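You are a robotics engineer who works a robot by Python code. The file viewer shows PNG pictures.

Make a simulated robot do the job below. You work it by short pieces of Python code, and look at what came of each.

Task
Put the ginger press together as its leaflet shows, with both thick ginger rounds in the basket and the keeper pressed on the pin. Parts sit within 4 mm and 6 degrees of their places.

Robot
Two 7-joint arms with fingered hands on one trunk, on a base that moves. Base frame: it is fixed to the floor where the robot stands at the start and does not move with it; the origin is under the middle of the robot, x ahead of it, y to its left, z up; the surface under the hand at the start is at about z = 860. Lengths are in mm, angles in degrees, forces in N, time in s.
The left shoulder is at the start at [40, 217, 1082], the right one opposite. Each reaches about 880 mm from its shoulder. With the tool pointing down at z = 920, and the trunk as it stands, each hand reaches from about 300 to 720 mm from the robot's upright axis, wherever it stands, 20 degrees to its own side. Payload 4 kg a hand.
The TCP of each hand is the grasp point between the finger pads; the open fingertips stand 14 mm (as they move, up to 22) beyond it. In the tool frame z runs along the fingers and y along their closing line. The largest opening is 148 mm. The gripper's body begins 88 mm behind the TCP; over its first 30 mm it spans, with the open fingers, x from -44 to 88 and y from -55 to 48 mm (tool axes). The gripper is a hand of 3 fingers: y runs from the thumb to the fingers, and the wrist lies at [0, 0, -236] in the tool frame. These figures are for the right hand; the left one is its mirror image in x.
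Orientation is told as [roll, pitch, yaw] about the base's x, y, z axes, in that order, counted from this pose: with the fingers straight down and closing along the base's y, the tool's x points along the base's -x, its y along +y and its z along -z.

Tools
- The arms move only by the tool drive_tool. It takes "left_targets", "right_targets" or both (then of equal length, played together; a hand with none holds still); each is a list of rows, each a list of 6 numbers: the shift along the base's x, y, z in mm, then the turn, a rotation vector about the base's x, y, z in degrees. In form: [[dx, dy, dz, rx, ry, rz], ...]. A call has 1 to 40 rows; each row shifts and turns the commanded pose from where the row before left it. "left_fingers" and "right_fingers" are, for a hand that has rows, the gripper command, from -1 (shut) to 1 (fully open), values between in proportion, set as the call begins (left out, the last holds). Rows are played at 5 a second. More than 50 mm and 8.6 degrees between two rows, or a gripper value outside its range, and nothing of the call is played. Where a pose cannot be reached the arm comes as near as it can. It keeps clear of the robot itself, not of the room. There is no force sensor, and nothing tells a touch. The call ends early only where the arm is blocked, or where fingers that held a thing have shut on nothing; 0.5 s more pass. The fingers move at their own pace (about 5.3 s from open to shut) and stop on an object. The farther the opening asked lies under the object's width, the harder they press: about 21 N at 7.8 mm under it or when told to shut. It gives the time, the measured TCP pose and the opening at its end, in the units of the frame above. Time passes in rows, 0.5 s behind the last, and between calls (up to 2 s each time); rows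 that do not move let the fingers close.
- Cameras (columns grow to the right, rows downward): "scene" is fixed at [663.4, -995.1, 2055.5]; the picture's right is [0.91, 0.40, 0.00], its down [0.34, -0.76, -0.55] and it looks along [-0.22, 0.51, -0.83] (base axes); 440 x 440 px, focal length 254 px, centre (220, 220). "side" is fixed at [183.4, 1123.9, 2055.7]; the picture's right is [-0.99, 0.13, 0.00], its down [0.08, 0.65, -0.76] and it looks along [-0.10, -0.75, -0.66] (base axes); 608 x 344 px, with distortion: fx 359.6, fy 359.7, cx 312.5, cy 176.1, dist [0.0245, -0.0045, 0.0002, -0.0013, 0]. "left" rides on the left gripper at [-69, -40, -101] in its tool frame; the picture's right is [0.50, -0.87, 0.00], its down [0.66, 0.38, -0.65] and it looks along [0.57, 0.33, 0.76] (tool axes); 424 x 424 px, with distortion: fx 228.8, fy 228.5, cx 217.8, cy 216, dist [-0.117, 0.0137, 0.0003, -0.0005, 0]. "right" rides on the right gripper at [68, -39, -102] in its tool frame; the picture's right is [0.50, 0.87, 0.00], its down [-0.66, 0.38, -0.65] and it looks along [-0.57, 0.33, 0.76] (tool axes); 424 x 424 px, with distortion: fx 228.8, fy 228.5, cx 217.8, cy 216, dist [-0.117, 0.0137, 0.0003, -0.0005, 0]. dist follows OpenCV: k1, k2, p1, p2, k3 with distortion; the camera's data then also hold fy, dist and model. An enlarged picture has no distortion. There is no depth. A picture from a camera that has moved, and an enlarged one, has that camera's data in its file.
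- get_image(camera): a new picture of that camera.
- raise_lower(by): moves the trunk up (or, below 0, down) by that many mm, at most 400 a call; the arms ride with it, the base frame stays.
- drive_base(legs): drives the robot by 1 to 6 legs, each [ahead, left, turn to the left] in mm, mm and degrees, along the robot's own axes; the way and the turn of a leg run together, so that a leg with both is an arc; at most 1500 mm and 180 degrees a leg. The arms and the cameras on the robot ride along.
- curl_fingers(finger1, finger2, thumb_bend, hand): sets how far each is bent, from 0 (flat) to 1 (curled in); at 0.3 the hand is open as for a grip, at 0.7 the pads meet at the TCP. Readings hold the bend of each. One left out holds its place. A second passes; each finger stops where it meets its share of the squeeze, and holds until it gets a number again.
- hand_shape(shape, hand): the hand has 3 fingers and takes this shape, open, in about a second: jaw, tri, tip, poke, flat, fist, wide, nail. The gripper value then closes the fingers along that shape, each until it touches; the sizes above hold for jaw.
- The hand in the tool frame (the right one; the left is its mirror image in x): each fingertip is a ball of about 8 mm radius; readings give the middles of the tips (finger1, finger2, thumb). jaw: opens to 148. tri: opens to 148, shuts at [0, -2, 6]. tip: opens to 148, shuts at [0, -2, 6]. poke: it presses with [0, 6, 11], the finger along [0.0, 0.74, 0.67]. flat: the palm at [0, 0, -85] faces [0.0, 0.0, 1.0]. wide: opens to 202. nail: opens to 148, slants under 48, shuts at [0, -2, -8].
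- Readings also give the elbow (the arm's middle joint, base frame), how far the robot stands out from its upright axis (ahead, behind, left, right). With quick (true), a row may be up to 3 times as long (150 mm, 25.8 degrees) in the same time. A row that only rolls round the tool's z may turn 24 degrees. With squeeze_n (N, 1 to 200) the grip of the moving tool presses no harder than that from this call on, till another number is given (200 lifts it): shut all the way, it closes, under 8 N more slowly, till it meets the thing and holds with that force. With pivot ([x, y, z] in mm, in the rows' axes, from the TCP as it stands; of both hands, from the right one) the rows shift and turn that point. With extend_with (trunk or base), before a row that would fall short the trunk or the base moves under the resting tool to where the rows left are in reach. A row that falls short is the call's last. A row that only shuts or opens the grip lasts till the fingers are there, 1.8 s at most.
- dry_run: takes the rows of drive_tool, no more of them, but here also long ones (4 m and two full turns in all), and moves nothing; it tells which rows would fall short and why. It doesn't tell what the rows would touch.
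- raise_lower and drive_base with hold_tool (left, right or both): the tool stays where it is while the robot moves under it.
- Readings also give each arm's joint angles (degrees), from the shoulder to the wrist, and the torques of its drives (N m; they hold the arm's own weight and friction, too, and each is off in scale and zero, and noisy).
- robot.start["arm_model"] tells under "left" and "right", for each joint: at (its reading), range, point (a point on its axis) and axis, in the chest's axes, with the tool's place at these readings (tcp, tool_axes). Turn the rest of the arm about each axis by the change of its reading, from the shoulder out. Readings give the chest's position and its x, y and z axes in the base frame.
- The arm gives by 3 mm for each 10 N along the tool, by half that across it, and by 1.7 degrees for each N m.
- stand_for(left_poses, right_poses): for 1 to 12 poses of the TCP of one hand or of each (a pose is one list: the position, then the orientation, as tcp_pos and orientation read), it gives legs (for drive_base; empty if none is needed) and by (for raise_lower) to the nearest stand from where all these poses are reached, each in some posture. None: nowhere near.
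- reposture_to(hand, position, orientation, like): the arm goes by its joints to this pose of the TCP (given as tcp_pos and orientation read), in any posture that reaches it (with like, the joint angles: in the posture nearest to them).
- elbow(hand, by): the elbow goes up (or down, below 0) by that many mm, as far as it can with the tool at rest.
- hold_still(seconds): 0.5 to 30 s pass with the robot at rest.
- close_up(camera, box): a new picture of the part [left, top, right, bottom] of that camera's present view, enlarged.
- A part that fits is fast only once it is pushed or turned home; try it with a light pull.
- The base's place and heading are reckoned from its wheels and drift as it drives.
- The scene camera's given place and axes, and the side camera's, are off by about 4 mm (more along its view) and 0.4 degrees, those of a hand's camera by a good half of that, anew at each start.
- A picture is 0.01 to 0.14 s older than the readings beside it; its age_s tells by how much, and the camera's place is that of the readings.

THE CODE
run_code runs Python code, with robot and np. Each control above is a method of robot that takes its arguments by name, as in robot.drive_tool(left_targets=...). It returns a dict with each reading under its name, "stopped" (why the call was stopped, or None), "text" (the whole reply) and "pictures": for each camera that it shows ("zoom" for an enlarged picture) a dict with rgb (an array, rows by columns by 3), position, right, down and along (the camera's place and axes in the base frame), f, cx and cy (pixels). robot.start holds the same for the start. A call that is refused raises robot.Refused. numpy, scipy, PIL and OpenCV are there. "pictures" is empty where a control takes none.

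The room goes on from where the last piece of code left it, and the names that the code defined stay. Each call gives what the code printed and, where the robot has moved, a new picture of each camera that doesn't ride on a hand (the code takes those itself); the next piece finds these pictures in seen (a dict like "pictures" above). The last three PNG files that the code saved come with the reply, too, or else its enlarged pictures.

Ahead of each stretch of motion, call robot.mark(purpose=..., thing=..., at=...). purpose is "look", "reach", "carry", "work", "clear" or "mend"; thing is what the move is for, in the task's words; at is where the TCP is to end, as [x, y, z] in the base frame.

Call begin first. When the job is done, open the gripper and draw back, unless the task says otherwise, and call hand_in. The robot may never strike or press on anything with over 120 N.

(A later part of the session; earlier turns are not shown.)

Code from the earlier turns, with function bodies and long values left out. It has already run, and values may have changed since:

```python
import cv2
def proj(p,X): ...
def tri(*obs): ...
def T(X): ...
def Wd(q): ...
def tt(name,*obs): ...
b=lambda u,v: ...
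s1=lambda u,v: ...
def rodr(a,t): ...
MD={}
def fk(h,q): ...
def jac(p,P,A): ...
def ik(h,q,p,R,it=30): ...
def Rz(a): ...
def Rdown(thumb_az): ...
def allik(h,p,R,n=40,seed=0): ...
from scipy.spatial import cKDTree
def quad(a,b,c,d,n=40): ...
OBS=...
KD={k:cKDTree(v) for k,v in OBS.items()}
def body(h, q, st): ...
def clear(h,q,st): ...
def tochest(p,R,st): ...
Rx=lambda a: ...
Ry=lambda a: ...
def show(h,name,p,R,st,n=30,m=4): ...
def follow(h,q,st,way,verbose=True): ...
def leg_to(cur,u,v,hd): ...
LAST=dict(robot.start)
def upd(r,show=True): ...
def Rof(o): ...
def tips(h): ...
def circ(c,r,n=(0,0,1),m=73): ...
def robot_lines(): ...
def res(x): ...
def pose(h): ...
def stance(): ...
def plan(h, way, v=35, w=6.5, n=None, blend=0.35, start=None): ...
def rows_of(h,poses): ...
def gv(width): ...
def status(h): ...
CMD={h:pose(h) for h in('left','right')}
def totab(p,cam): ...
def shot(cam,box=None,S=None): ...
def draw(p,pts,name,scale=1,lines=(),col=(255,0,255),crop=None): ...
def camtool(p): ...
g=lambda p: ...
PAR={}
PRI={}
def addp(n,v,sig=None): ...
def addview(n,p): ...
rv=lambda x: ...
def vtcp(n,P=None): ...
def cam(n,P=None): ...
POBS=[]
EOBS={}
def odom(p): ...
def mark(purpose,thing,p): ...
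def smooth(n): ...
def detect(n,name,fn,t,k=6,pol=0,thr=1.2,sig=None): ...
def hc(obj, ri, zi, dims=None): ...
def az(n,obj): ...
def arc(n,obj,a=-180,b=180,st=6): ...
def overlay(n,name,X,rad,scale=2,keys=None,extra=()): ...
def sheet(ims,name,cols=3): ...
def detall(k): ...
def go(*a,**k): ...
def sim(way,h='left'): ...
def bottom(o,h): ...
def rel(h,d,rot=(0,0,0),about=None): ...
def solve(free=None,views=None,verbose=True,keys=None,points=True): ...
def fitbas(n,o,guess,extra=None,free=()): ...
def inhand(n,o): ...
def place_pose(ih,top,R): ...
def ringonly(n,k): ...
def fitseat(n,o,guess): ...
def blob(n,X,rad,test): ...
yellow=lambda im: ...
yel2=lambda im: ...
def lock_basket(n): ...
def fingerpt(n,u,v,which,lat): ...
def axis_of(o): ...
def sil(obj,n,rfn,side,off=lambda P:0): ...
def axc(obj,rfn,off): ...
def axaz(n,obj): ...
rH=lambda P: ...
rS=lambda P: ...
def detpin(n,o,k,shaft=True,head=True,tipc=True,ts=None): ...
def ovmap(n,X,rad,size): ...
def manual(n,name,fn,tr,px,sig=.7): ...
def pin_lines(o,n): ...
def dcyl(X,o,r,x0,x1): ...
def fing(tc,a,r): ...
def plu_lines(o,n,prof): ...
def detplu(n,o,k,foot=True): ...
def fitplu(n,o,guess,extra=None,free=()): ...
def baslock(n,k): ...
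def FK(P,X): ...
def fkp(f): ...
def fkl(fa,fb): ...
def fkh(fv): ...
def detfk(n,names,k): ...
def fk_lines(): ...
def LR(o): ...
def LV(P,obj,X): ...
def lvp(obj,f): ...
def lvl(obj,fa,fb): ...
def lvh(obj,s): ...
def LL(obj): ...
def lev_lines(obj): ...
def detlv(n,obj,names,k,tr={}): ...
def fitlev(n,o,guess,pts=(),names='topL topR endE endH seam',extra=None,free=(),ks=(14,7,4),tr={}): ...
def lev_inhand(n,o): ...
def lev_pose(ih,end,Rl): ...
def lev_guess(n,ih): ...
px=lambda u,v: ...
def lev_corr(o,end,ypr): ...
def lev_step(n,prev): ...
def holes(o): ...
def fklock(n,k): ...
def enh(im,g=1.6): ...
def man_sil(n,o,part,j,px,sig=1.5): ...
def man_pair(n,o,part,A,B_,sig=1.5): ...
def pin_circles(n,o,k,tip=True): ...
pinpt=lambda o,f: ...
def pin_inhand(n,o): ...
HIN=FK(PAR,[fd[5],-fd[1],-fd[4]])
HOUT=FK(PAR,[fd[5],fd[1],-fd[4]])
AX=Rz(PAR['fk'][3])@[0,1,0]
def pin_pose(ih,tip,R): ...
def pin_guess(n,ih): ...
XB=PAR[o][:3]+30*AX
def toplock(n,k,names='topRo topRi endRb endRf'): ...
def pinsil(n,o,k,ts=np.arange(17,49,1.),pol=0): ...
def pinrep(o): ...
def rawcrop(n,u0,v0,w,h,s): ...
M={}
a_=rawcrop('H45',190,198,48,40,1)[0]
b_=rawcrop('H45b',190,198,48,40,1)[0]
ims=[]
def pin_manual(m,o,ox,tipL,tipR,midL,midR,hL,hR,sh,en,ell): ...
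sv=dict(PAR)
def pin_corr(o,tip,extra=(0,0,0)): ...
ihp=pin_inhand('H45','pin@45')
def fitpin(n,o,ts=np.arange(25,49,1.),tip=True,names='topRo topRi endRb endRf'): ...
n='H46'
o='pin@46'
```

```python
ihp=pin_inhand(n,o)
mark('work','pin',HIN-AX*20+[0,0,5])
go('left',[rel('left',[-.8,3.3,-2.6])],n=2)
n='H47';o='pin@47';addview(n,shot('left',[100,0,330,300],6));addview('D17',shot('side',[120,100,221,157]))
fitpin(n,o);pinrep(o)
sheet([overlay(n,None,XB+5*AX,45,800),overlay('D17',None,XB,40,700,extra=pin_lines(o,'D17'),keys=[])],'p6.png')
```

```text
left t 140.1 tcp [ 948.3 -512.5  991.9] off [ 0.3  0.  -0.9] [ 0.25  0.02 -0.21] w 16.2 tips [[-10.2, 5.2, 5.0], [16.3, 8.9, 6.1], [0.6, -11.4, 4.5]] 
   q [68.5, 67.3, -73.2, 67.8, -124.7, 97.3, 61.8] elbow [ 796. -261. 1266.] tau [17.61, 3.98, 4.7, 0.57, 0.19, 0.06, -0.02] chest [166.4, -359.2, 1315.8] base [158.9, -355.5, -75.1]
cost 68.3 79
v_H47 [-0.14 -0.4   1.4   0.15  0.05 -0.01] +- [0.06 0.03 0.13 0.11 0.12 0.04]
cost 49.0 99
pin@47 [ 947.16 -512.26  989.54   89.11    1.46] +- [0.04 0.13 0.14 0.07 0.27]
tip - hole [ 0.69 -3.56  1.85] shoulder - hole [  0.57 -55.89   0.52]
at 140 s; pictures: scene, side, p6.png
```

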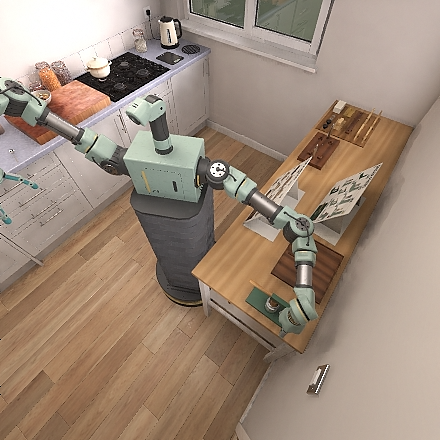

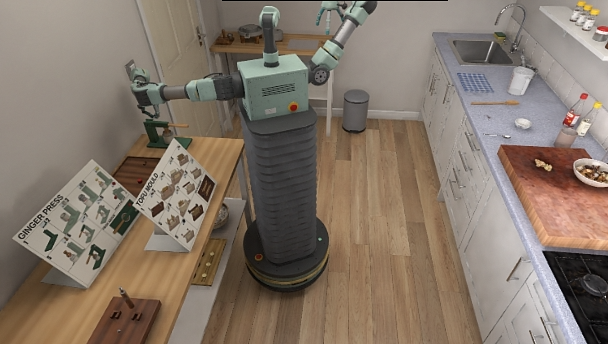

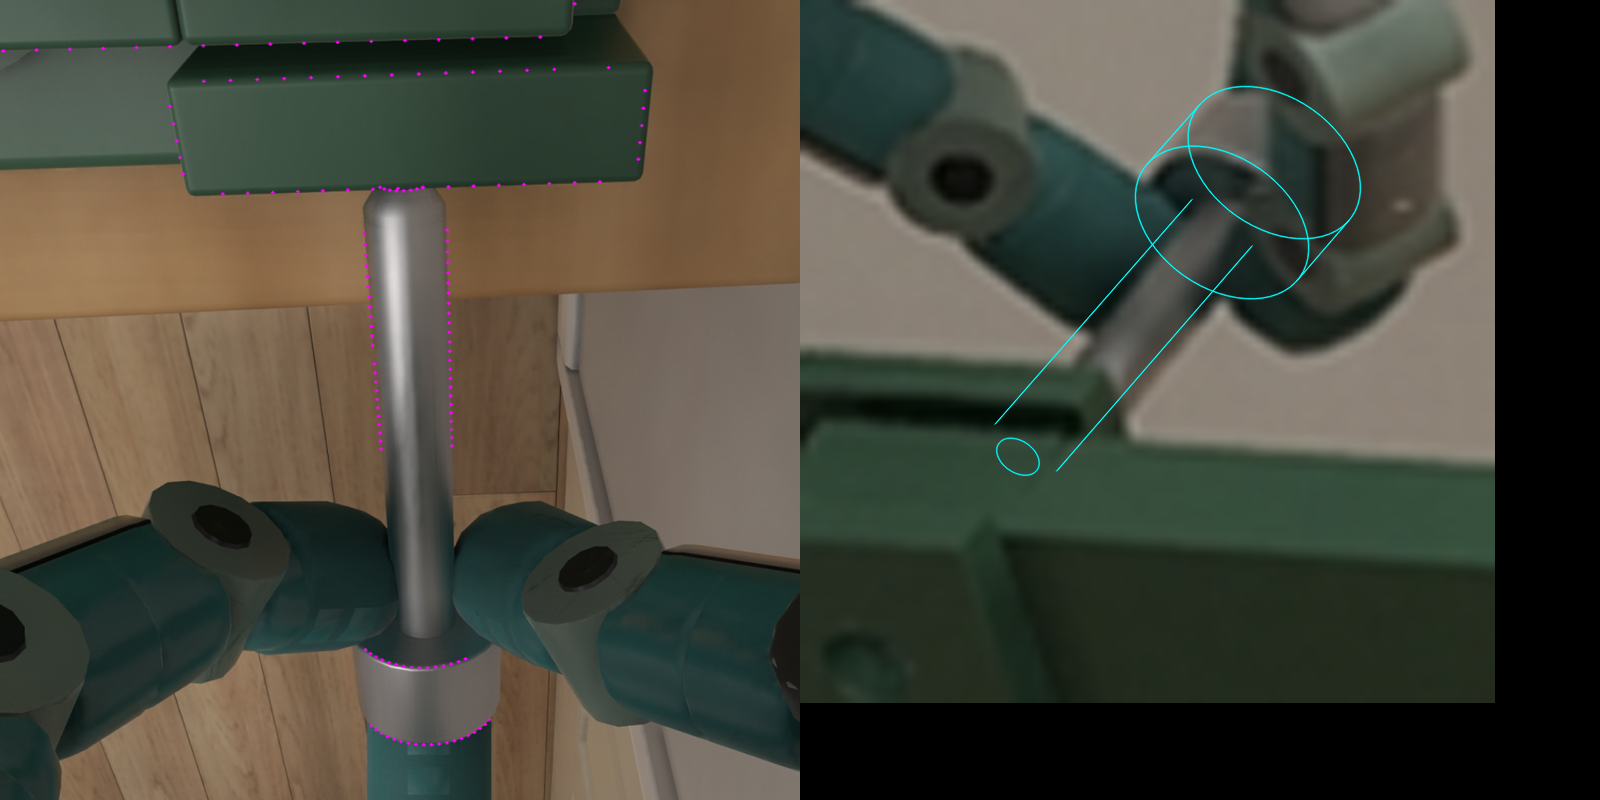

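```python
go('left',poses=[rel('left',AX*s+[-.6,0,0]) for s in(1.5,3.5,6,8.5,11,13.5,16,18)])
n='H48';o='pin@48';addview(n,shot('left',[100,0,330,300],6));addview('D18',shot('side',[120,100,221,157]))
fitpin(n,o,ts=np.arange(20,34,1.),tip=False);pinrep(o);print(pin_inhand(n,o),ihp)
sheet([overlay(n,None,XB+20*AX,45,800),overlay('D18',None,XB+20*AX,50,700,extra=pin_lines(o,'D18')+fk_lines(),keys=[])],'p7.png')
```

```text
left t 142.4 tcp [ 946.9 -495.8  993. ] off [-0.7 -1.2  0.2] [ 0.3  -0.07 -0.11] w 16.3 tips [[-10.2, 5.2, 5.0], [16.3, 8.9, 6.1], [0.6, -11.4, 4.5]] 
   q [67.1, 70.0, -72.8, 70.5, -123.8, 96.4, 62.2] elbow [ 797. -245. 1268.] tau [15.97, 4.34, 4.84, 0.86, 0.17, 0.08, 0.01] chest [166.3, -359.1, 1315.8] base [158.9, -355.5, -75.1]
cost 116.3 87
v_H48 [-0.19  0.01  0.88  0.07  0.11 -0.17] +- [0.06 0.04 0.11 0.12 0.11 0.06]
cost 28.2 72
pin@48 [ 946.69 -495.49  988.33   89.22    2.57] +- [0.05 0.3  0.31 0.1  0.28]
tip - hole [-0.1  13.16  1.65] shoulder - hole [ -0.12 -39.13  -0.7 ]
(array([0.47077257, 0.12009551, 5.43475182]), array([-0.87656007, -0.47174786, -0.09537503])) (array([-0.04788054,  0.00552626,  5.20483891]), array([-0.87743142, -0.47613795, -0.05836735]))
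at 142 s; pictures: scene, side, p7.png
```

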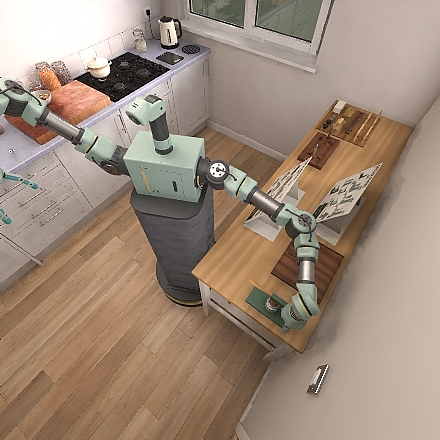

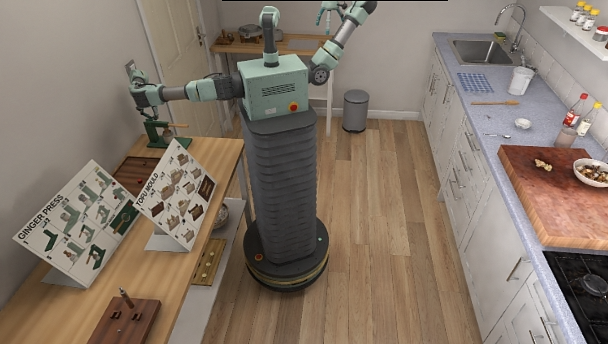

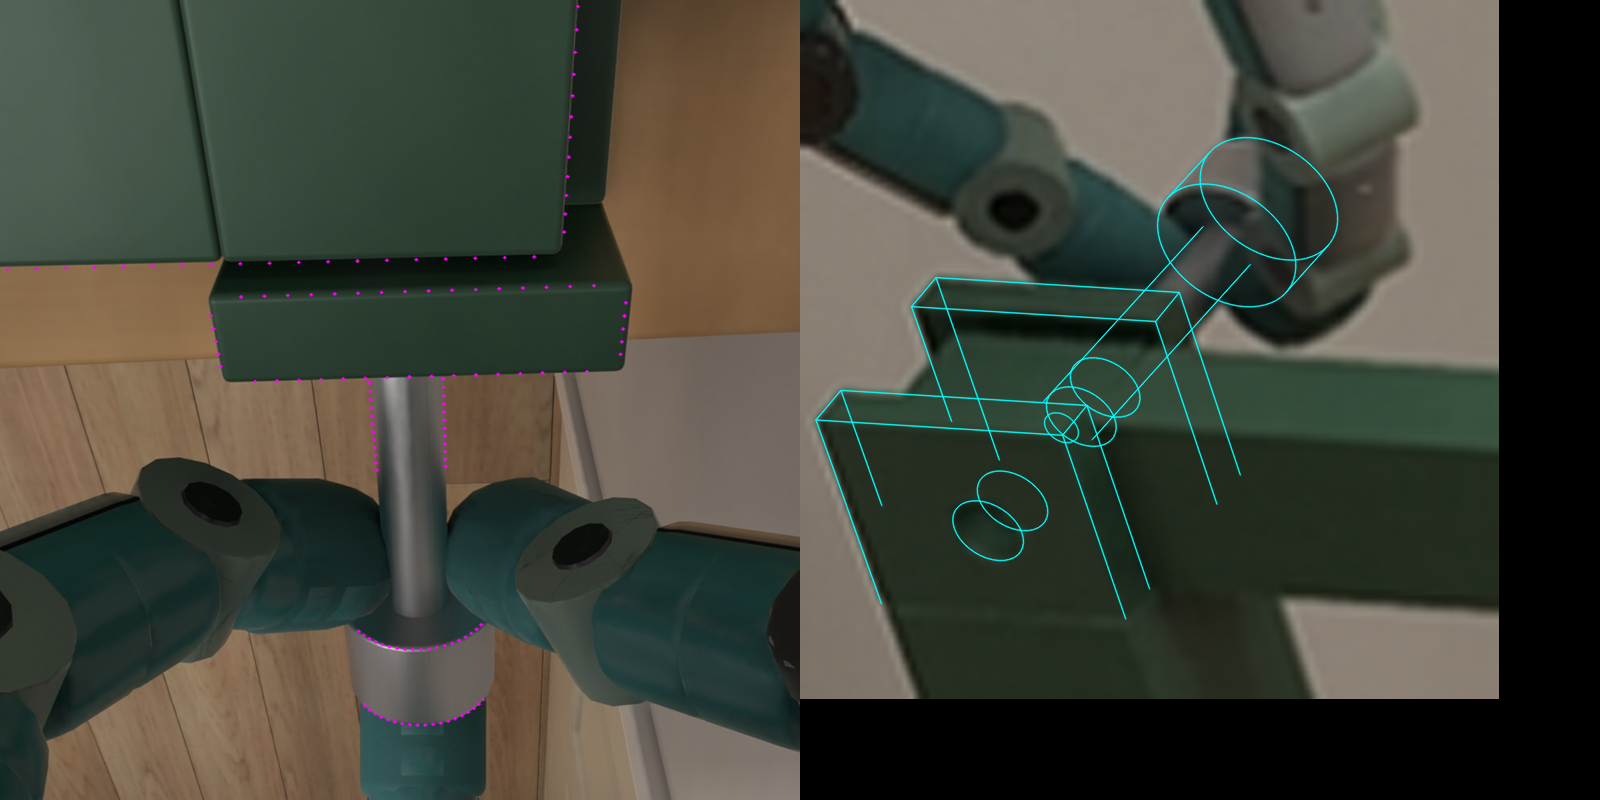

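```python
go('left',poses=[rel('left',AX*s+[0,0,.4]) for s in(2,5,8.5,12,14.3,15.5)])
n='H49';o='pin@49';addview(n,shot('left',[100,0,330,300],6));addview('D19',shot('side',[120,100,221,157]))
for k in(20,10,5):
    toplock(n,k);solve(free=['v_'+n],views=[n],keys=['fk','lv'],verbose=(k==5))
addp(o,pin_guess(n,ihp));pinrep(o)
sheet([overlay(n,None,XB+30*AX,45,800),overlay('D19',None,XB+20*AX,50,700,keys=[])],'p8.png')
```

```text
left t 144.2 tcp [ 946.4 -479.7  992.7] off [-1.4 -0.6 -0.5] [ 0.3  -0.07 -0.21] w 16.4 tips [[-10.2, 5.2, 5.0], [16.3, 8.9, 6.1], [-0.7, -12.1, 4.0]] 
   q [66.0, 72.4, -72.4, 72.8, -122.8, 95.6, 62.5] elbow [ 796. -231. 1269.] tau [14.97, 5.3, 5.05, 1.11, 0.27, 0.19, 0.04] chest [166.4, -359.0, 1315.8] base [158.9, -355.5, -75.1]
cost 51.5 78
v_H49 [-0.09 -0.18  0.37  0.09  0.03 -0.  ] +- [0.05 0.05 0.09 0.12 0.11 0.07]
tip - hole [-0.71 29.15 -0.68] shoulder - hole [ -0.85 -23.2   -1.1 ]
at 144 s; pictures: scene, side, p8.png
```

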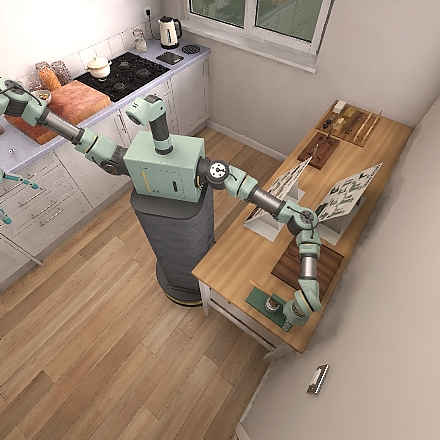

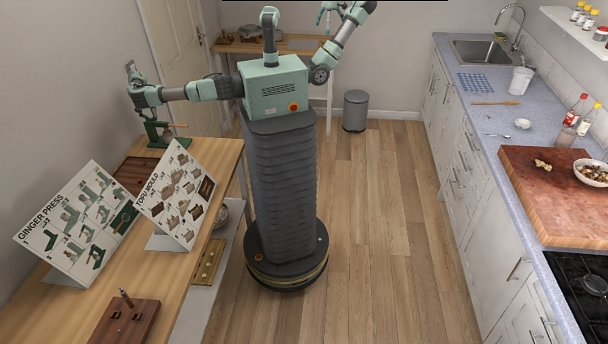

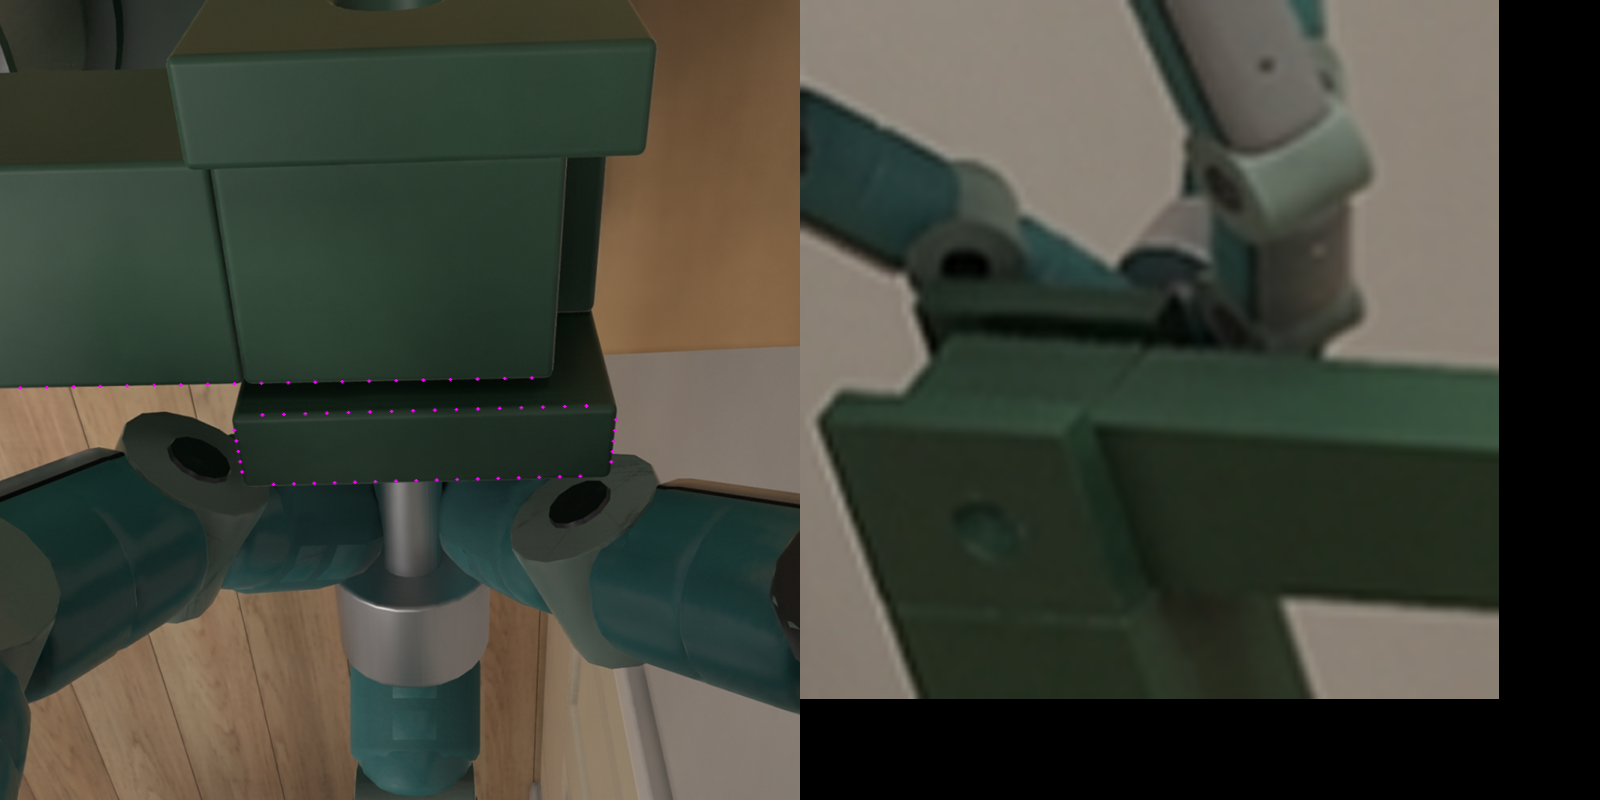

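```python
go('left',width=35,hold=1)
addview('H50',shot('left',[100,0,330,300],6))
go('left',[rel('left',-29.5*AX+[.6,0,0])],v=12)
go('left',width=1,hold=1)
n='H51';addview(n,shot('left',[100,0,330,300],6));addview('D20',shot('side',[120,100,221,157]))
sheet([overlay('H50',None,XB+30*AX,45,600),overlay(n,None,XB+20*AX,45,600),overlay('D20',None,XB+20*AX,50,600,keys=[])],'p9.png')
```

```text
left t 145.6 tcp [ 946.3 -479.7  992.9] off [-1.5 -0.6 -0.3] [ 0.3  -0.07 -0.11] w 34.1 tips [[-21.0, 11.4, 6.4], [23.8, 12.6, 5.0], [-0.2, -25.0, 6.3]] 
   q [66.0, 72.4, -72.4, 72.9, -122.8, 95.6, 62.5] elbow [ 796. -227. 1268.] tau [15.73, 4.74, 4.68, 0.6, 0.16, 0.06, 0.03] chest [166.3, -358.9, 1315.8] base [158.9, -355.5, -75.1]
left t 147.1 tcp [ 946.8 -509.   992. ] off [-1.2 -0.5 -1.2] [ 0.25  0.02 -0.21] w 34.2 tips [[-21.0, 11.4, 6.4], [21.5, 13.3, 6.8], [-0.2, -25.0, 6.3]] 
   q [68.0, 67.9, -72.9, 68.6, -124.6, 97.2, 61.9] elbow [ 797. -258. 1264.] tau [18.3, 4.2, 4.75, 0.37, 0.03, 0.17, 0.05] chest [166.3, -359.2, 1315.8] base [158.9, -355.5, -75.1]
left t 148.8 tcp [ 946.9 -509.1  992.1] off [-1.1 -0.6 -1.1] [ 0.3  -0.07 -0.11] w 0.0 tips [[-5.2, 4.4, 6.3], [6.5, 3.9, 6.3], [0.3, -7.3, 6.5]] 
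   q [68.0, 68.0, -72.8, 68.6, -124.6, 97.1, 61.9] elbow [ 797. -258. 1264.] tau [17.87, 4.06, 4.69, -0.02, 0.13, 0.07, 0.01] chest [166.3, -359.2, 1315.8] base [158.9, -355.5, -75.1]
at 149 s; pictures: scene, side, p9.png
```

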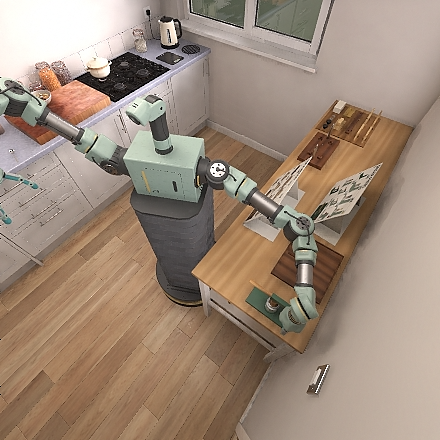

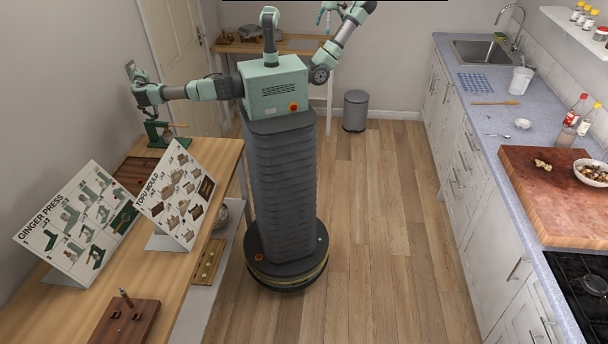

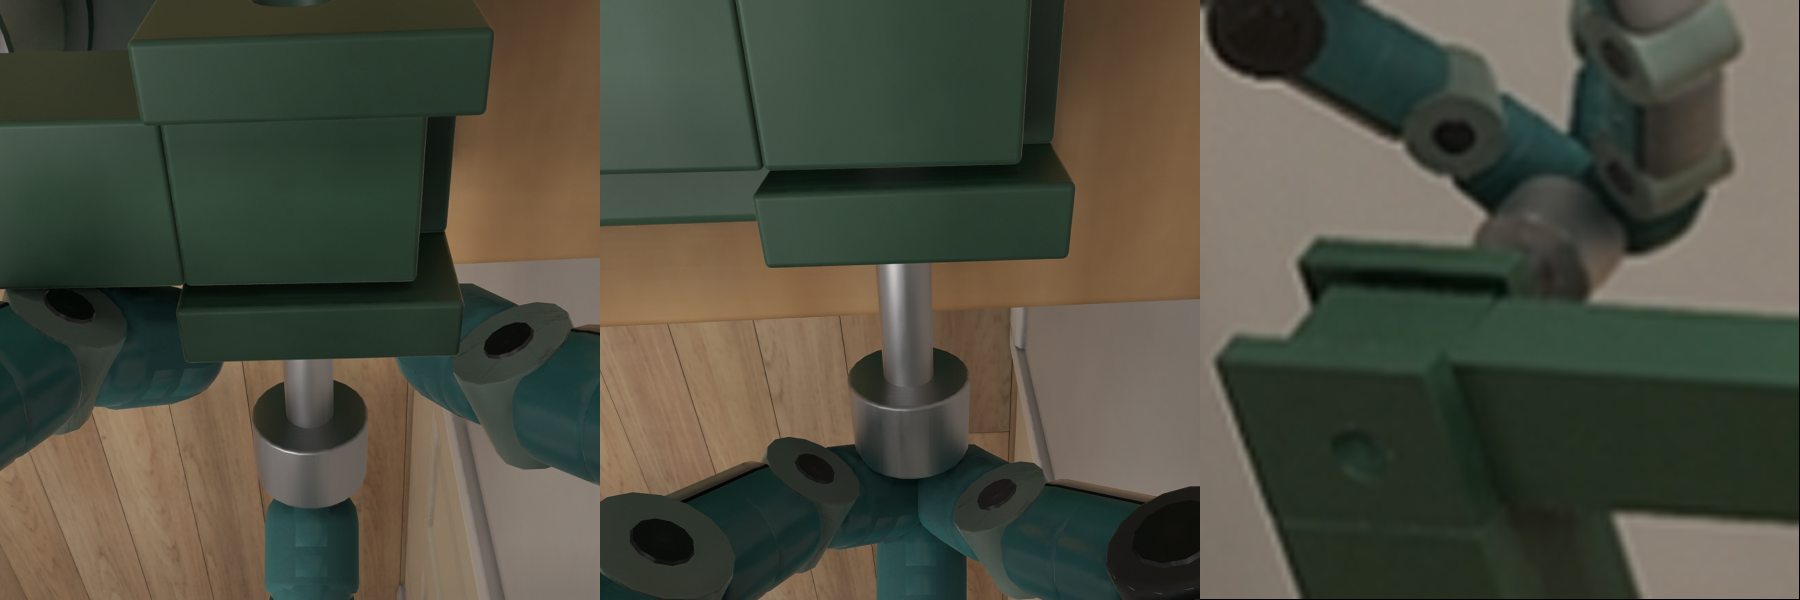

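```python
mark('work','pin',HIN-AX*25+[0,0,6])
go('left',poses=[rel('left',AX*s+[.2,0,z]) for s,z in((2.5,0),(5,.3),(7,1.2),(8.7,2),(10,2.4))])
n='H52';o='pin@52';addview(n,shot('left',[100,0,330,300],6))
def fithead(n,o,depth):
    for k in(20,10,5):
        toplock(n,k);solve(free=['v_'+n],views=[n],keys=['fk','lv'],verbose=(k==5))
    addp(o,np.r_[HIN+AX*(depth-52.35),89.25,0],[1,5,1,1,1]);a0=axaz(n,o)[0]
    for k in(24,10,5):
        detect(n,'pin_e',axc(o,rH,lambda P:-P['pin_d'][1]+.2),a0+np.arange(-54,55,6.),k,thr=2);detect(n,'pin_sh',axc(o,lambda P:P['pin_d'][0]-.4,lambda P:0),a0+np.arange(-54,55,6.),k,thr=2)
        solve(free=[o],views=[n],verbose=(k==5))
    pinrep(o)
fithead(n,o,34)
sheet([overlay(n,None,XB+28*AX,45,700)],'p10.png')
```

```text
left t 150.4 tcp [ 947.7 -497.5  996.1] off [-0.6  1.1  0.5] [ 0.3  -0.07 -0.11] w 0.0 tips [[-6.1, 3.4, 6.1], [6.5, 3.9, 6.3], [0.3, -7.3, 6.5]] 
   q [67.5, 69.7, -72.6, 70.3, -124.2, 97.0, 62.0] elbow [ 794. -249. 1268.] tau [17.07, 5.05, 4.51, 0.78, 0.1, 0.1, 0.02] chest [166.2, -359.2, 1315.8] base [158.9, -355.5, -75.1]
cost 73.0 66
v_H52 [-0.12 -0.12  0.44  0.02  0.03 -0.17] +- [0.07 0.04 0.12 0.12 0.11 0.07]
cost 22.4 14
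pin@52 [ 944.93 -478.99  988.28   89.81    1.2 ] +- [0.19 0.67 0.87 0.96 0.82]
tip - hole [-2.61 29.68  0.35] shoulder - hole [ -2.09 -22.65  -0.75]
at 150 s; pictures: scene, side, p10.png
```

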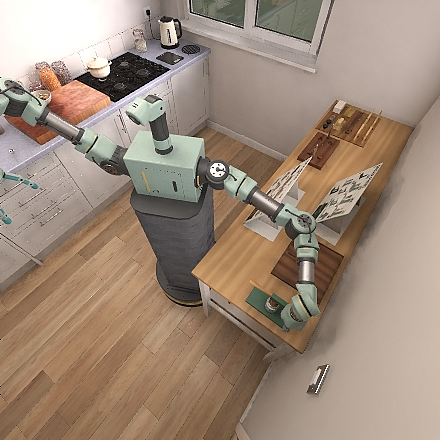

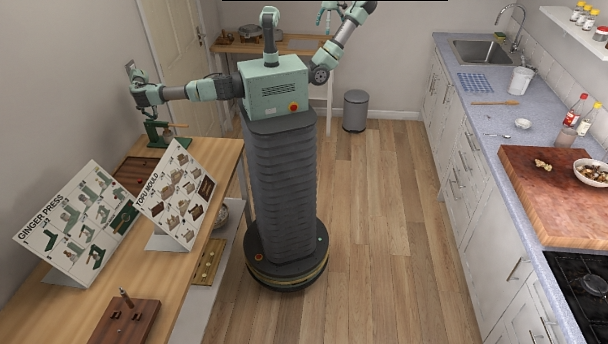

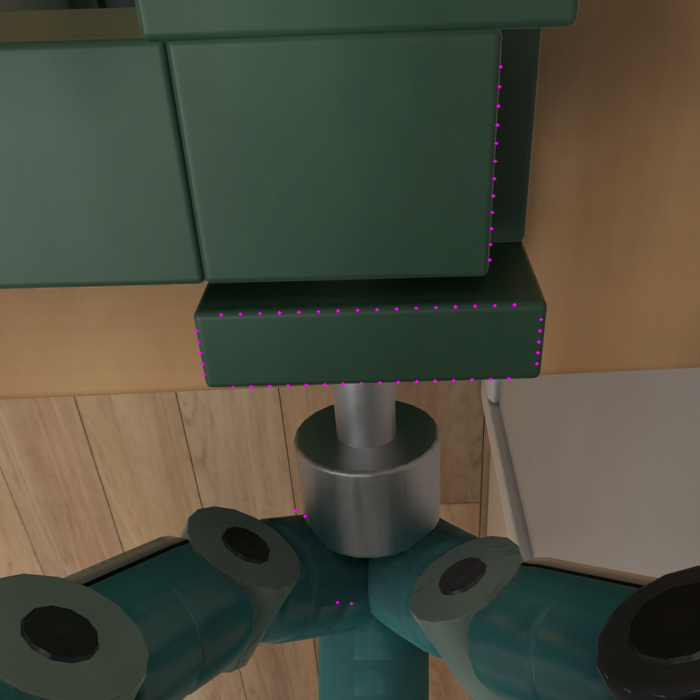

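```python
fithead(n,o,37)
left_=-((PAR[o][:3]-HIN)@AX);print(left_)
if 13.5<left_<17.5:
    L_=left_-.3
    go('left',poses=[rel('left',AX*L_*s) for s in(.15,.38,.62,.82,.94,1)])
    n='H53';o='pin@53';addview(n,shot('left',[100,0,330,300],6));addview('D21',shot('side',[120,100,221,157]))
    for k in(20,10,5):
        detfk(n,'topRo topLi topLo endRb endRf endLb endLf',k);solve(free=['v_'+n],views=[n],keys=['fk'],verbose=(k==5))
    addp(o,np.r_[HIN,89.25,0])
    sheet([overlay(n,None,HIN+12*AX,50,800,extra=pin_lines(o,n)),overlay('D21',None,HIN+10*AX,50,700)],'p11.png')
else: sheet([overlay(n,None,XB+28*AX,45,700)],'p11.png')
```

```text
cost 70.9 66
v_H52 [-0.12 -0.12  0.44  0.02  0.03 -0.17] +- [0.07 0.04 0.12 0.12 0.11 0.07]
cost 34.7 44
pin@52 [ 947.46 -472.08  986.78   90.79    3.27] +- [0.09 0.53 0.78 0.52 0.64]
tip - hole [-1.07 36.53  0.74] shoulder - hole [  0.34 -15.71  -2.25]
15.711784830006245
left t 152.1 tcp [ 947.5 -484.4  996.3] off [-1.  -1.2  0.7] [ 0.25  0.02 -0.11] w 0.0 tips [[-6.3, 3.7, 7.0], [6.2, 3.0, 6.3], [0.3, -7.3, 6.5]] 
   q [66.5, 71.9, -72.3, 72.3, -123.3, 96.3, 62.1] elbow [ 800. -234. 1270.] tau [15.03, 4.57, 4.27, 0.01, 0.0, -0.03, -0.07] chest [166.0, -359.1, 1315.8] base [158.9, -355.5, -75.1]
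cost 24.7 80
v_H53 [-0.39  0.44  0.18 -0.11  0.04 -0.09] +- [0.03 0.02 0.06 0.07 0.1  0.03]
at 152 s; pictures: scene, side, p11.png
```

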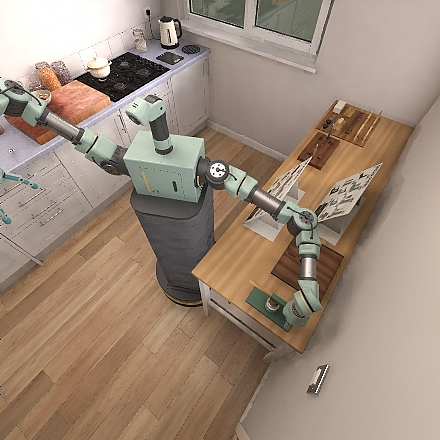

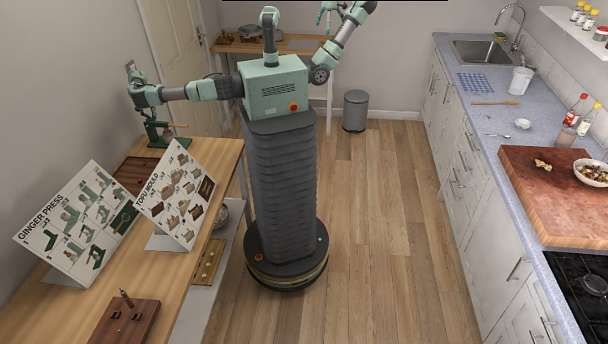

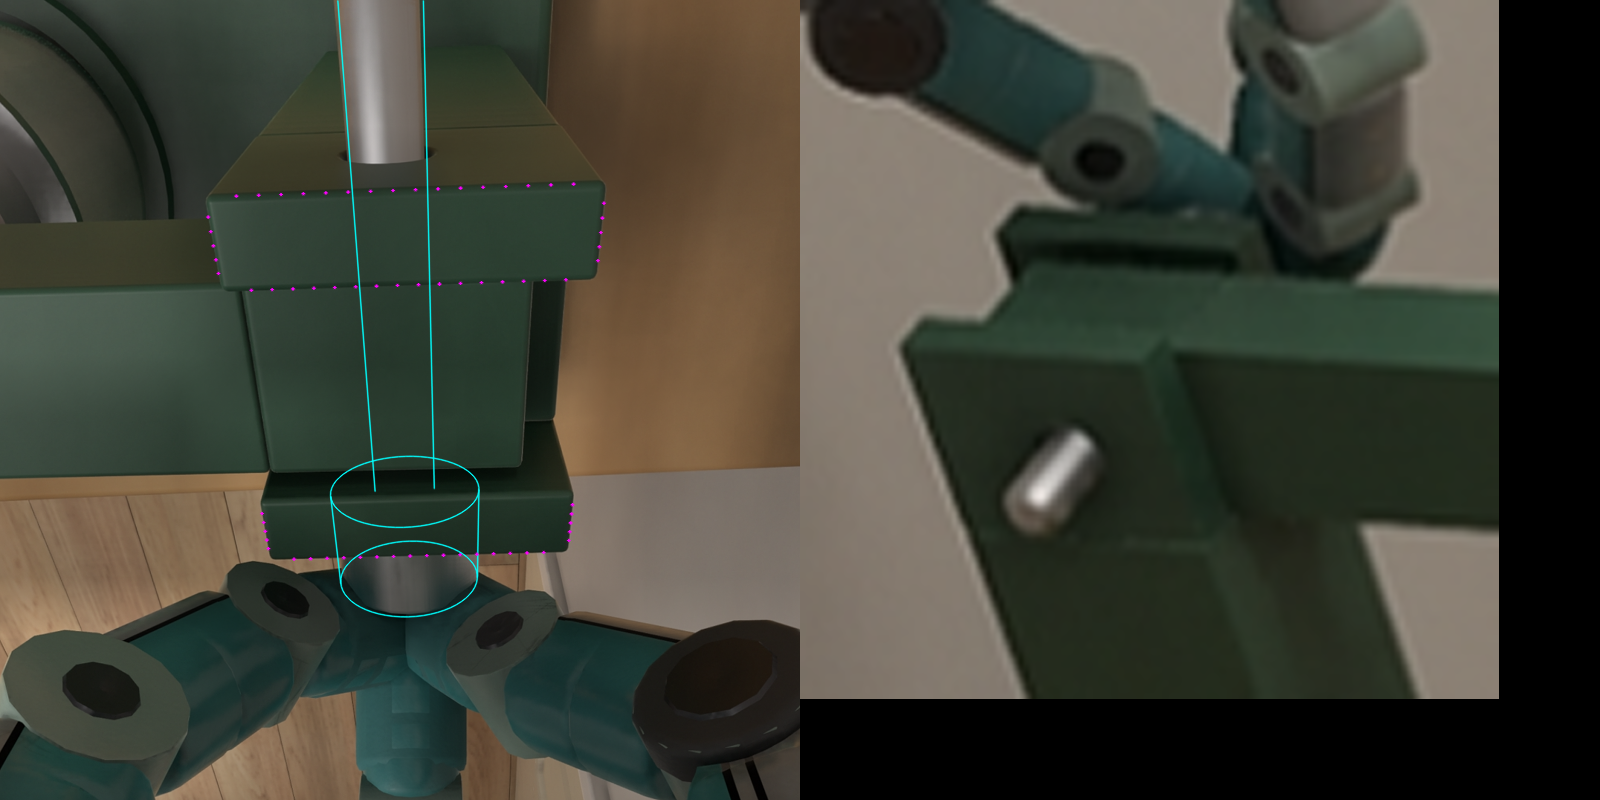

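```python
addp(o,np.r_[HIN-.5*AX-[0,0,.7],89.25,0],[1,3,.5,1,.7]);a0=axaz(n,o)[0]
for k in(14,8,5):
    detect(n,'pin_e',axc(o,rH,lambda P:-P['pin_d'][1]+.2),a0+np.arange(-54,55,6.),k,thr=1.5);pinsil(n,o,k,np.arange(39,49,1.));pinsil('D21',o,2,np.arange(40,49,1.))
    solve(free=[o],views=[n,'D21'],verbose=(k==5))
pinrep(o);print(pin_inhand(n,o),pin_inhand('H52','pin@52'),vtcp('H52')[0],vtcp('H53')[0])
sheet([enh(rawcrop(m,180,165,68,50,2)[0]) for m in('H52','H53')],'p12.png')
```

```text
cost 11.4 44
pin@53 [ 947.47 -456.47  988.42   89.88    0.41] +- [0.1  0.27 0.38 0.13 0.49]
tip - hole [-0.43 52.24 -0.24] shoulder - hole [ 0.15 -0.1  -0.61]
(array([-23.32203842, -13.39047959,   6.27857322]), array([-0.8838143 , -0.46391154, -0.06048447])) (array([-22.71744228, -12.60858526,   8.28666334]), array([-0.88837682, -0.44618457, -0.10819405])) [ 946.74019049 -497.59091842  996.38943987] [ 946.39971548 -482.96479925  996.11905632]
at 152 s; pictures: p12.png
```

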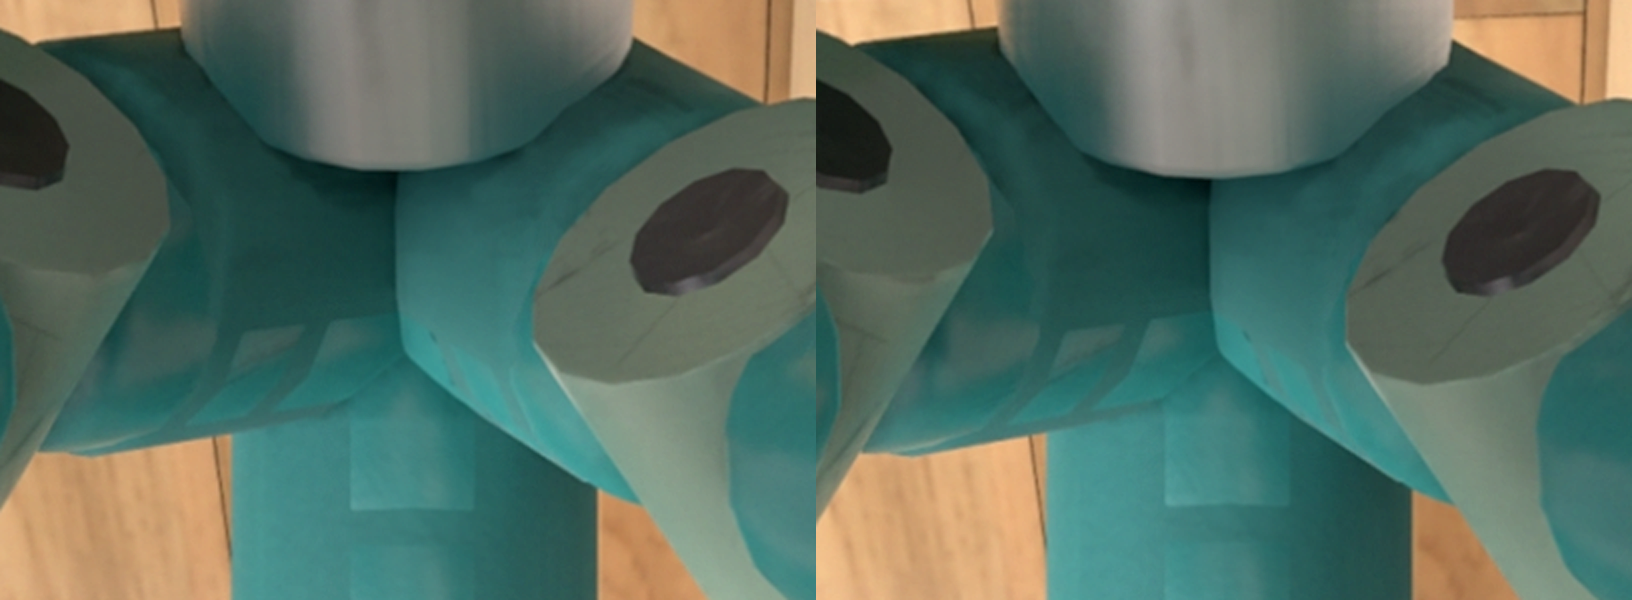

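```python
print(PAR['kee'],PAR['kee_d'])
p0,R0_=CMD['left'];KP=PAR['kee'].copy()
for az_ in(120,90,60):
    RK=Rdown(az_);RKf=Rz(PAR['fk'][3])@Rx(-90)@RK
    pre=HOUT+AX*(15+16.5+8)
    way=[(p0-10*AX+[0,0,5],R0_),(p0-8*AX+[0,0,60],R0_),((915,-330,1050),Rdown((30+az_)/2)),((KP[0],KP[1],960),RK),((KP[0],KP[1],882),RK),((KP[0],KP[1]-15,950),RK),((915,-250,985),Rx(-35)@RK),(pre+30*AX,Rx(15)@RKf),(pre,RKf),(pre-22*AX,RKf)]
    sim(way);print()
```

```text
[ 880.62111343 -105.32116002  881.08115077] [ 9.91142724 16.26597526  0.99993517]
0          [  68   70  -73   71 -124   98   62] elbow [ 800. -245. 1267.] 66 wall tofu 139 err 0.0
1          [  75   72  -74   73 -128  107   58] elbow [ 803. -240. 1288.] 65 wall tofu 149 err 0.0
2          [  65   96  -74   95 -118   98  109] elbow [ 766.  -97. 1327.] 69 wall tofu 142 err 0.0
3          [  71  117 -108   95 -100   64  140] elbow [ 682.   11. 1354.] 102 wall tofu 111 err 0.0
4          [  79  110 -127   88  -95   50  144] elbow [ 708.  -13. 1317.] 82 table tofu 104 err 0.0
5          [  72  115 -109   95 -101   63  144] elbow [ 690.    4. 1347.] 104 leaf tofu 115 err 0.0
6          [  97  116 -119   85  -71   61  119] elbow [ 688.    6. 1286.] 98 tofu tofu 98 err 0.0
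7          [ 153  124 -147   57  -62   84   86] elbow [ 690.  -68. 1133.] -41 tofu tofu -41 err 0.0
8          [ 170  131 -147   45  -70   98   74] elbow [ 688. -123. 1087.] -42 tofu tofu -42 err 1.4
9          [ 170  133 -147   50  -69   92   78] elbow [ 682. -125. 1079.] -40 tofu tofu -40 err 5.3

0          [  68   70  -73   71 -124   98   62] elbow [ 800. -245. 1267.] 66 wall tofu 139 err 0.0
1          [  75   72  -74   73 -128  107   58] elbow [ 803. -240. 1288.] 65 wall tofu 149 err 0.0
2          [  66   96  -74   95 -118   98   94] elbow [ 766.  -97. 1326.] 71 wall tofu 142 err 0.0
3          [  70  117 -108   95 -100   63  110] elbow [ 682.   10. 1355.] 102 wall tofu 122 err 0.0
4          [  78  110 -127   88  -95   50  114] elbow [ 709.  -14. 1318.] 82 table tofu 105 err 0.0
5          [  71  115 -109   95 -101   63  114] elbow [ 691.    3. 1349.] 104 leaf tofu 126 err 0.0
6          [  96  115 -118   85  -70   60   89] elbow [ 688.    6. 1287.] 99 tofu tofu 99 err 0.0
7          [ 153  124 -147   57  -62   84   56] elbow [ 690.  -68. 1133.] -41 tofu tofu -41 err 0.0
8          [ 170  131 -147   45  -70   98   44] elbow [ 688. -123. 1087.] -42 tofu tofu -42 err 1.4
9          [ 170  133 -147   50  -69   92   48] elbow [ 682. -125. 1079.] -40 tofu tofu -40 err 5.3

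0          [  68   70  -73   71 -124   98   62] elbow [ 800. -245. 1267.] 66 wall tofu 139 err 0.0
1          [  75   72  -74   73 -128  107   58] elbow [ 803. -240. 1288.] 65 wall tofu 149 err 0.0
2          [  67   96  -75   95 -118   98   79] elbow [ 766.  -97. 1326.] 71 wall tofu 141 err 0.0
3          [  70  117 -108   95  -99   63   81] elbow [ 683.   10. 1356.] 76 leaf tofu 136 err 0.0
4          [  78  110 -127   88  -95   50   84] elbow [ 710.  -14. 1319.] 57 leaf tofu 105 err 0.0
5          [  71  115 -109   95 -101   62   84] elbow [ 691.    3. 1349.] 65 leaf tofu 132 err 0.0
6          [  96  115 -118   85  -70   60   59] elbow [ 688.    6. 1288.] 90 leaf tofu 100 err 0.0
7          [ 153  124 -147   57  -62   84   26] elbow [ 690.  -68. 1133.] -41 tofu tofu -41 err 0.0
8          [ 170  131 -147   45  -70   98   14] elbow [ 688. -123. 1087.] -42 tofu tofu -42 err 1.4
9          [ 170  133 -147   50  -69   92   18] elbow [ 682. -125. 1079.] -40 tofu tofu -40 err 5.3
at 152 s; pictures: none, as the robot has not moved
```

```python
def family(h,q,st,step=6,nmax=80):
    p,R,P,A=fk(h,q);lo,hi=MD[h]['rng'].T;out=[np.array(q)]
    for sg in(1,-1):
        qq=np.array(q,float);prev=None;part=[]
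        for _ in range(nmax):
            pp,RR,P,A=fk(h,qq);nv=np.linalg.svd(jac(pp,P,A))[2][-1]
            nv=nv*(sg*np.sign(nv[2]) if prev is None else np.sign(nv@prev));prev=nv
            q2=qq+step*nv
            if (q2<lo).any() or (q2>hi).any():break
            qq,e=ik(h,q2,p,R);part.append(qq)
        out=out+part if sg==1 else part[::-1]+out
    return out
def showfam(h,q,st,m=8):
    F=family(h,q,st)
    for i in sorted(set(np.linspace(0,len(F)-1,m).round().astype(int))):
        c=clear(h,F[i],st);print('   ',F[i].round().astype(int),'elbow',body(h,F[i],st)[2].round(),round(c[0]),c[1])
    return F
RK=Rdown(100);RKf=Rz(PAR['fk'][3])@Rx(-90)@RK
for zc in(1316,1240):
    st=stance()[:3]+(zc,);print('chest',zc)
    for seed in([80,70,-130,50,-20,100,60],[-40,110,0,50,0,100,60]):
        q,e=ik('left',seed,*tochest(pre,RKf,st),60);print('seed',e.round(2));showfam('left',q,st)
```

```text
chest 1316
seed 0.0
    [  48   70 -145   44   41  124   -1] elbow [ 780. -192. 1204.] 63 wall
    [  26   75 -102   44   27  110   10] elbow [ 770. -156. 1201.] 55 tofu
    [  5  74 -63  44  14 101  19] elbow [ 757. -133. 1189.] 37 tofu
    [-13  67 -21  44  -9  93  32] elbow [ 735. -111. 1162.] 6 tofu
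    [-14  56  14  44 -45  93  47] elbow [ 705. -109. 1116.] -37 tofu
    [ -5  45  43  44 -86 105  54] elbow [ 685. -142. 1073.] -30 tofu
    [   6   40   65   44 -123  122   50] elbow [ 683. -185. 1055.] 5 tofu
    [  17   37   85   44 -164  143   35] elbow [ 694. -229. 1056.] 43 tofu
seed 0.0
    [  48   70 -145   44   41  124   -1] elbow [ 780. -192. 1204.] 63 wall
    [  26   75 -101   44   27  110   10] elbow [ 770. -156. 1201.] 55 tofu
    [  4  74 -63  44  14 101  19] elbow [ 757. -133. 1189.] 37 tofu
    [-13  67 -20  44  -9  93  32] elbow [ 734. -111. 1162.] 6 tofu
    [-14  56  15  44 -45  93  47] elbow [ 705. -110. 1116.] -37 tofu
    [ -5  45  43  44 -86 105  54] elbow [ 685. -142. 1073.] -30 tofu
    [   6   40   65   44 -123  122   50] elbow [ 683. -186. 1055.] 5 tofu
    [  17   37   85   44 -164  143   35] elbow [ 694. -229. 1056.] 43 tofu
chest 1240
seed 0.0
    [  75   87 -145   62   28  101   12] elbow [ 778. -127. 1207.] 40 tofu
    [  35   88 -100   62   25   98   15] elbow [ 774. -119. 1203.] 36 tofu
    [-10  88 -52  62  23  96  17] elbow [ 771. -112. 1200.] 32 tofu
    [-44  83  -7  62  15  89  25] elbow [ 758.  -91. 1183.] 18 tofu
    [-34  63  24  62 -27  79  54] elbow [ 708.  -59. 1097.] -49 tofu
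    [-16  48  45  62 -72  92  72] elbow [ 677.  -97. 1016.] -37 tofu
    [   5   38   68   62 -121  121   68] elbow [ 675. -183.  972.] 11 tofu
    [  19   35   84   62 -164  150   48] elbow [ 691. -245.  976.] 54 table
seed 0.0
    [  76   87 -145   62   28  101   12] elbow [ 778. -128. 1207.] 40 tofu
    [  35   88 -101   62   25   98   15] elbow [ 774. -119. 1203.] 36 tofu
    [-10  88 -53  62  23  96  17] elbow [ 771. -112. 1200.] 32 tofu
    [-44  83  -7  62  15  89  25] elbow [ 758.  -91. 1184.] 18 tofu
    [-35  63  24  62 -26  79  54] elbow [ 709.  -59. 1099.] -49 tofu
    [-17  48  45  62 -72  91  71] elbow [ 678.  -96. 1017.] -38 tofu
    [   4   38   68   62 -121  120   68] elbow [ 675. -182.  973.] 10 tofu
    [  19   35   84   62 -163  149   48] elbow [ 691. -245.  976.] 54 table
at 152 s; pictures: none, as the robot has not moved
```

```python
OBS['post']=np.vstack([quad((931,-457,1006),(968,-457,1006),(968,-404,1006),(931,-404,1006),8),quad((931,-419,877),(968,-419,877),(968,-419,1006),(931,-419,1006),14),quad((730,-445,1003),(931,-447,1003),(931,-427,1003),(730,-423,1003),20)]);KD['post']=cKDTree(OBS['post'])
def jline(h,qa,qb,st,n=12):
    pa,pb=body(h,qa,st)[4],body(h,qb,st)[4]
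    for s in np.linspace(0,1,n+1):
        q=qa+(qb-qa)*s;pts,rad,E,Wr,p,R=body(h,q,st);c=clear(h,q,st);dl_=pb-pa;tt_=np.clip((p-pa)@dl_/(dl_@dl_),0,1)
        print('  ',round(s,2),'tcp',p.round(),'dir',R[:,2].round(2),'wrist',Wr.round(),'elbow',E.round(),round(c[0]),c[1],'dev',round(np.linalg.norm(p-pa-tt_*dl_)))
st=stance()
way=[(p0-10*AX+[0,0,5],R0_),(p0-8*AX+[0,0,60],R0_),((915,-330,1050),Rdown(65)),((KP[0],KP[1],960),RK),((KP[0],KP[1],882),RK),((KP[0],KP[1]-25,960),RK)]
qa=follow('left',LAST['left_joint angles'],st,[('',)+w for w in way],False);print(qa.round())
pre2=pre+15*AX+[0,0,0]
qb,e=ik('left',[42,72,-130,44,36,119,3],*tochest(pre2,RKf,st));print(qb.round(),e)
jline('left',qa,qb,st)
follow('left',qb,st,[('pre',pre,RKf),('home',pre-23*AX,RKf),('back',pre+20*AX,RKf),('up',pre+20*AX+[-30,0,90],RKf)]);
```

```text
[  70.  115. -106.   97. -102.   65.  125.]
[  39.   72. -130.   42.   35.  122.    2.] 0.0061591700281880294
   0.0 tcp [ 881. -130.  960.] dir [ 0.  0. -1.] wrist [ 881. -130. 1196.] elbow [ 691.    3. 1351.] 116 tofu dev 0
   0.08 tcp [ 847. -137.  946.] dir [-0.2  -0.02 -0.98] wrist [ 893. -131. 1177.] elbow [ 707.  -13. 1348.] 107 tofu dev 37
   0.17 tcp [ 818. -150.  940.] dir [-0.37 -0.08 -0.93] wrist [ 905. -130. 1158.] elbow [ 721.  -29. 1343.] 101 tofu dev 69
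   0.25 tcp [ 796. -169.  940.] dir [-0.5  -0.17 -0.85] wrist [ 915. -130. 1139.] elbow [ 735.  -46. 1336.] 99 tofu dev 95
   0.33 tcp [ 783. -194.  943.] dir [-0.6  -0.28 -0.75] wrist [ 923. -129. 1121.] elbow [ 746.  -62. 1327.] 91 wall dev 114
   0.42 tcp [ 779. -222.  949.] dir [-0.64 -0.4  -0.65] wrist [ 930. -127. 1103.] elbow [ 756.  -79. 1316.] 84 wall dev 124
   0.5 tcp [ 786. -251.  954.] dir [-0.64 -0.53 -0.56] wrist [ 937. -126. 1085.] elbow [ 764.  -94. 1303.] 77 wall dev 125
   0.58 tcp [ 802. -280.  960.] dir [-0.59 -0.66 -0.46] wrist [ 942. -125. 1068.] elbow [ 771. -110. 1289.] 72 wall dev 118
   0.67 tcp [ 825. -307.  964.] dir [-0.51 -0.77 -0.37] wrist [ 946. -124. 1052.] elbow [ 776. -124. 1273.] 68 wall dev 103
   0.75 tcp [ 854. -329.  969.] dir [-0.4  -0.87 -0.29] wrist [ 949. -124. 1036.] elbow [ 778. -138. 1257.] 65 wall dev 82
   0.83 tcp [ 886. -346.  974.] dir [-0.28 -0.94 -0.2 ] wrist [ 951. -125. 1020.] elbow [ 779. -151. 1239.] 63 wall dev 56
   0.92 tcp [ 918. -358.  980.] dir [-0.14 -0.98 -0.1 ] wrist [ 952. -126. 1005.] elbow [ 778. -163. 1220.] 62 wall dev 29
   1.0 tcp [ 949. -365.  989.] dir [-0.01 -1.    0.  ] wrist [ 952. -129.  989.] elbow [ 775. -174. 1200.] 62 wall dev 0
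pre        [  42   72 -131   44   36  118    3] elbow [ 777. -178. 1205.] 63 wall tofu 68 err 0.0
home       [  46   72 -131   46   37  113    5] elbow [ 780. -185. 1209.] 63 post tofu 75 err 0.0
back       [  38   72 -130   41   35  123    1] elbow [ 774. -172. 1199.] 61 tofu tofu 61 err 0.0
up         [  62   95 -126   73   24   95   12] elbow [ 761.  -87. 1304.] 70 wall tofu 126 err 0.0
at 152 s; pictures: none, as the robot has not moved
```

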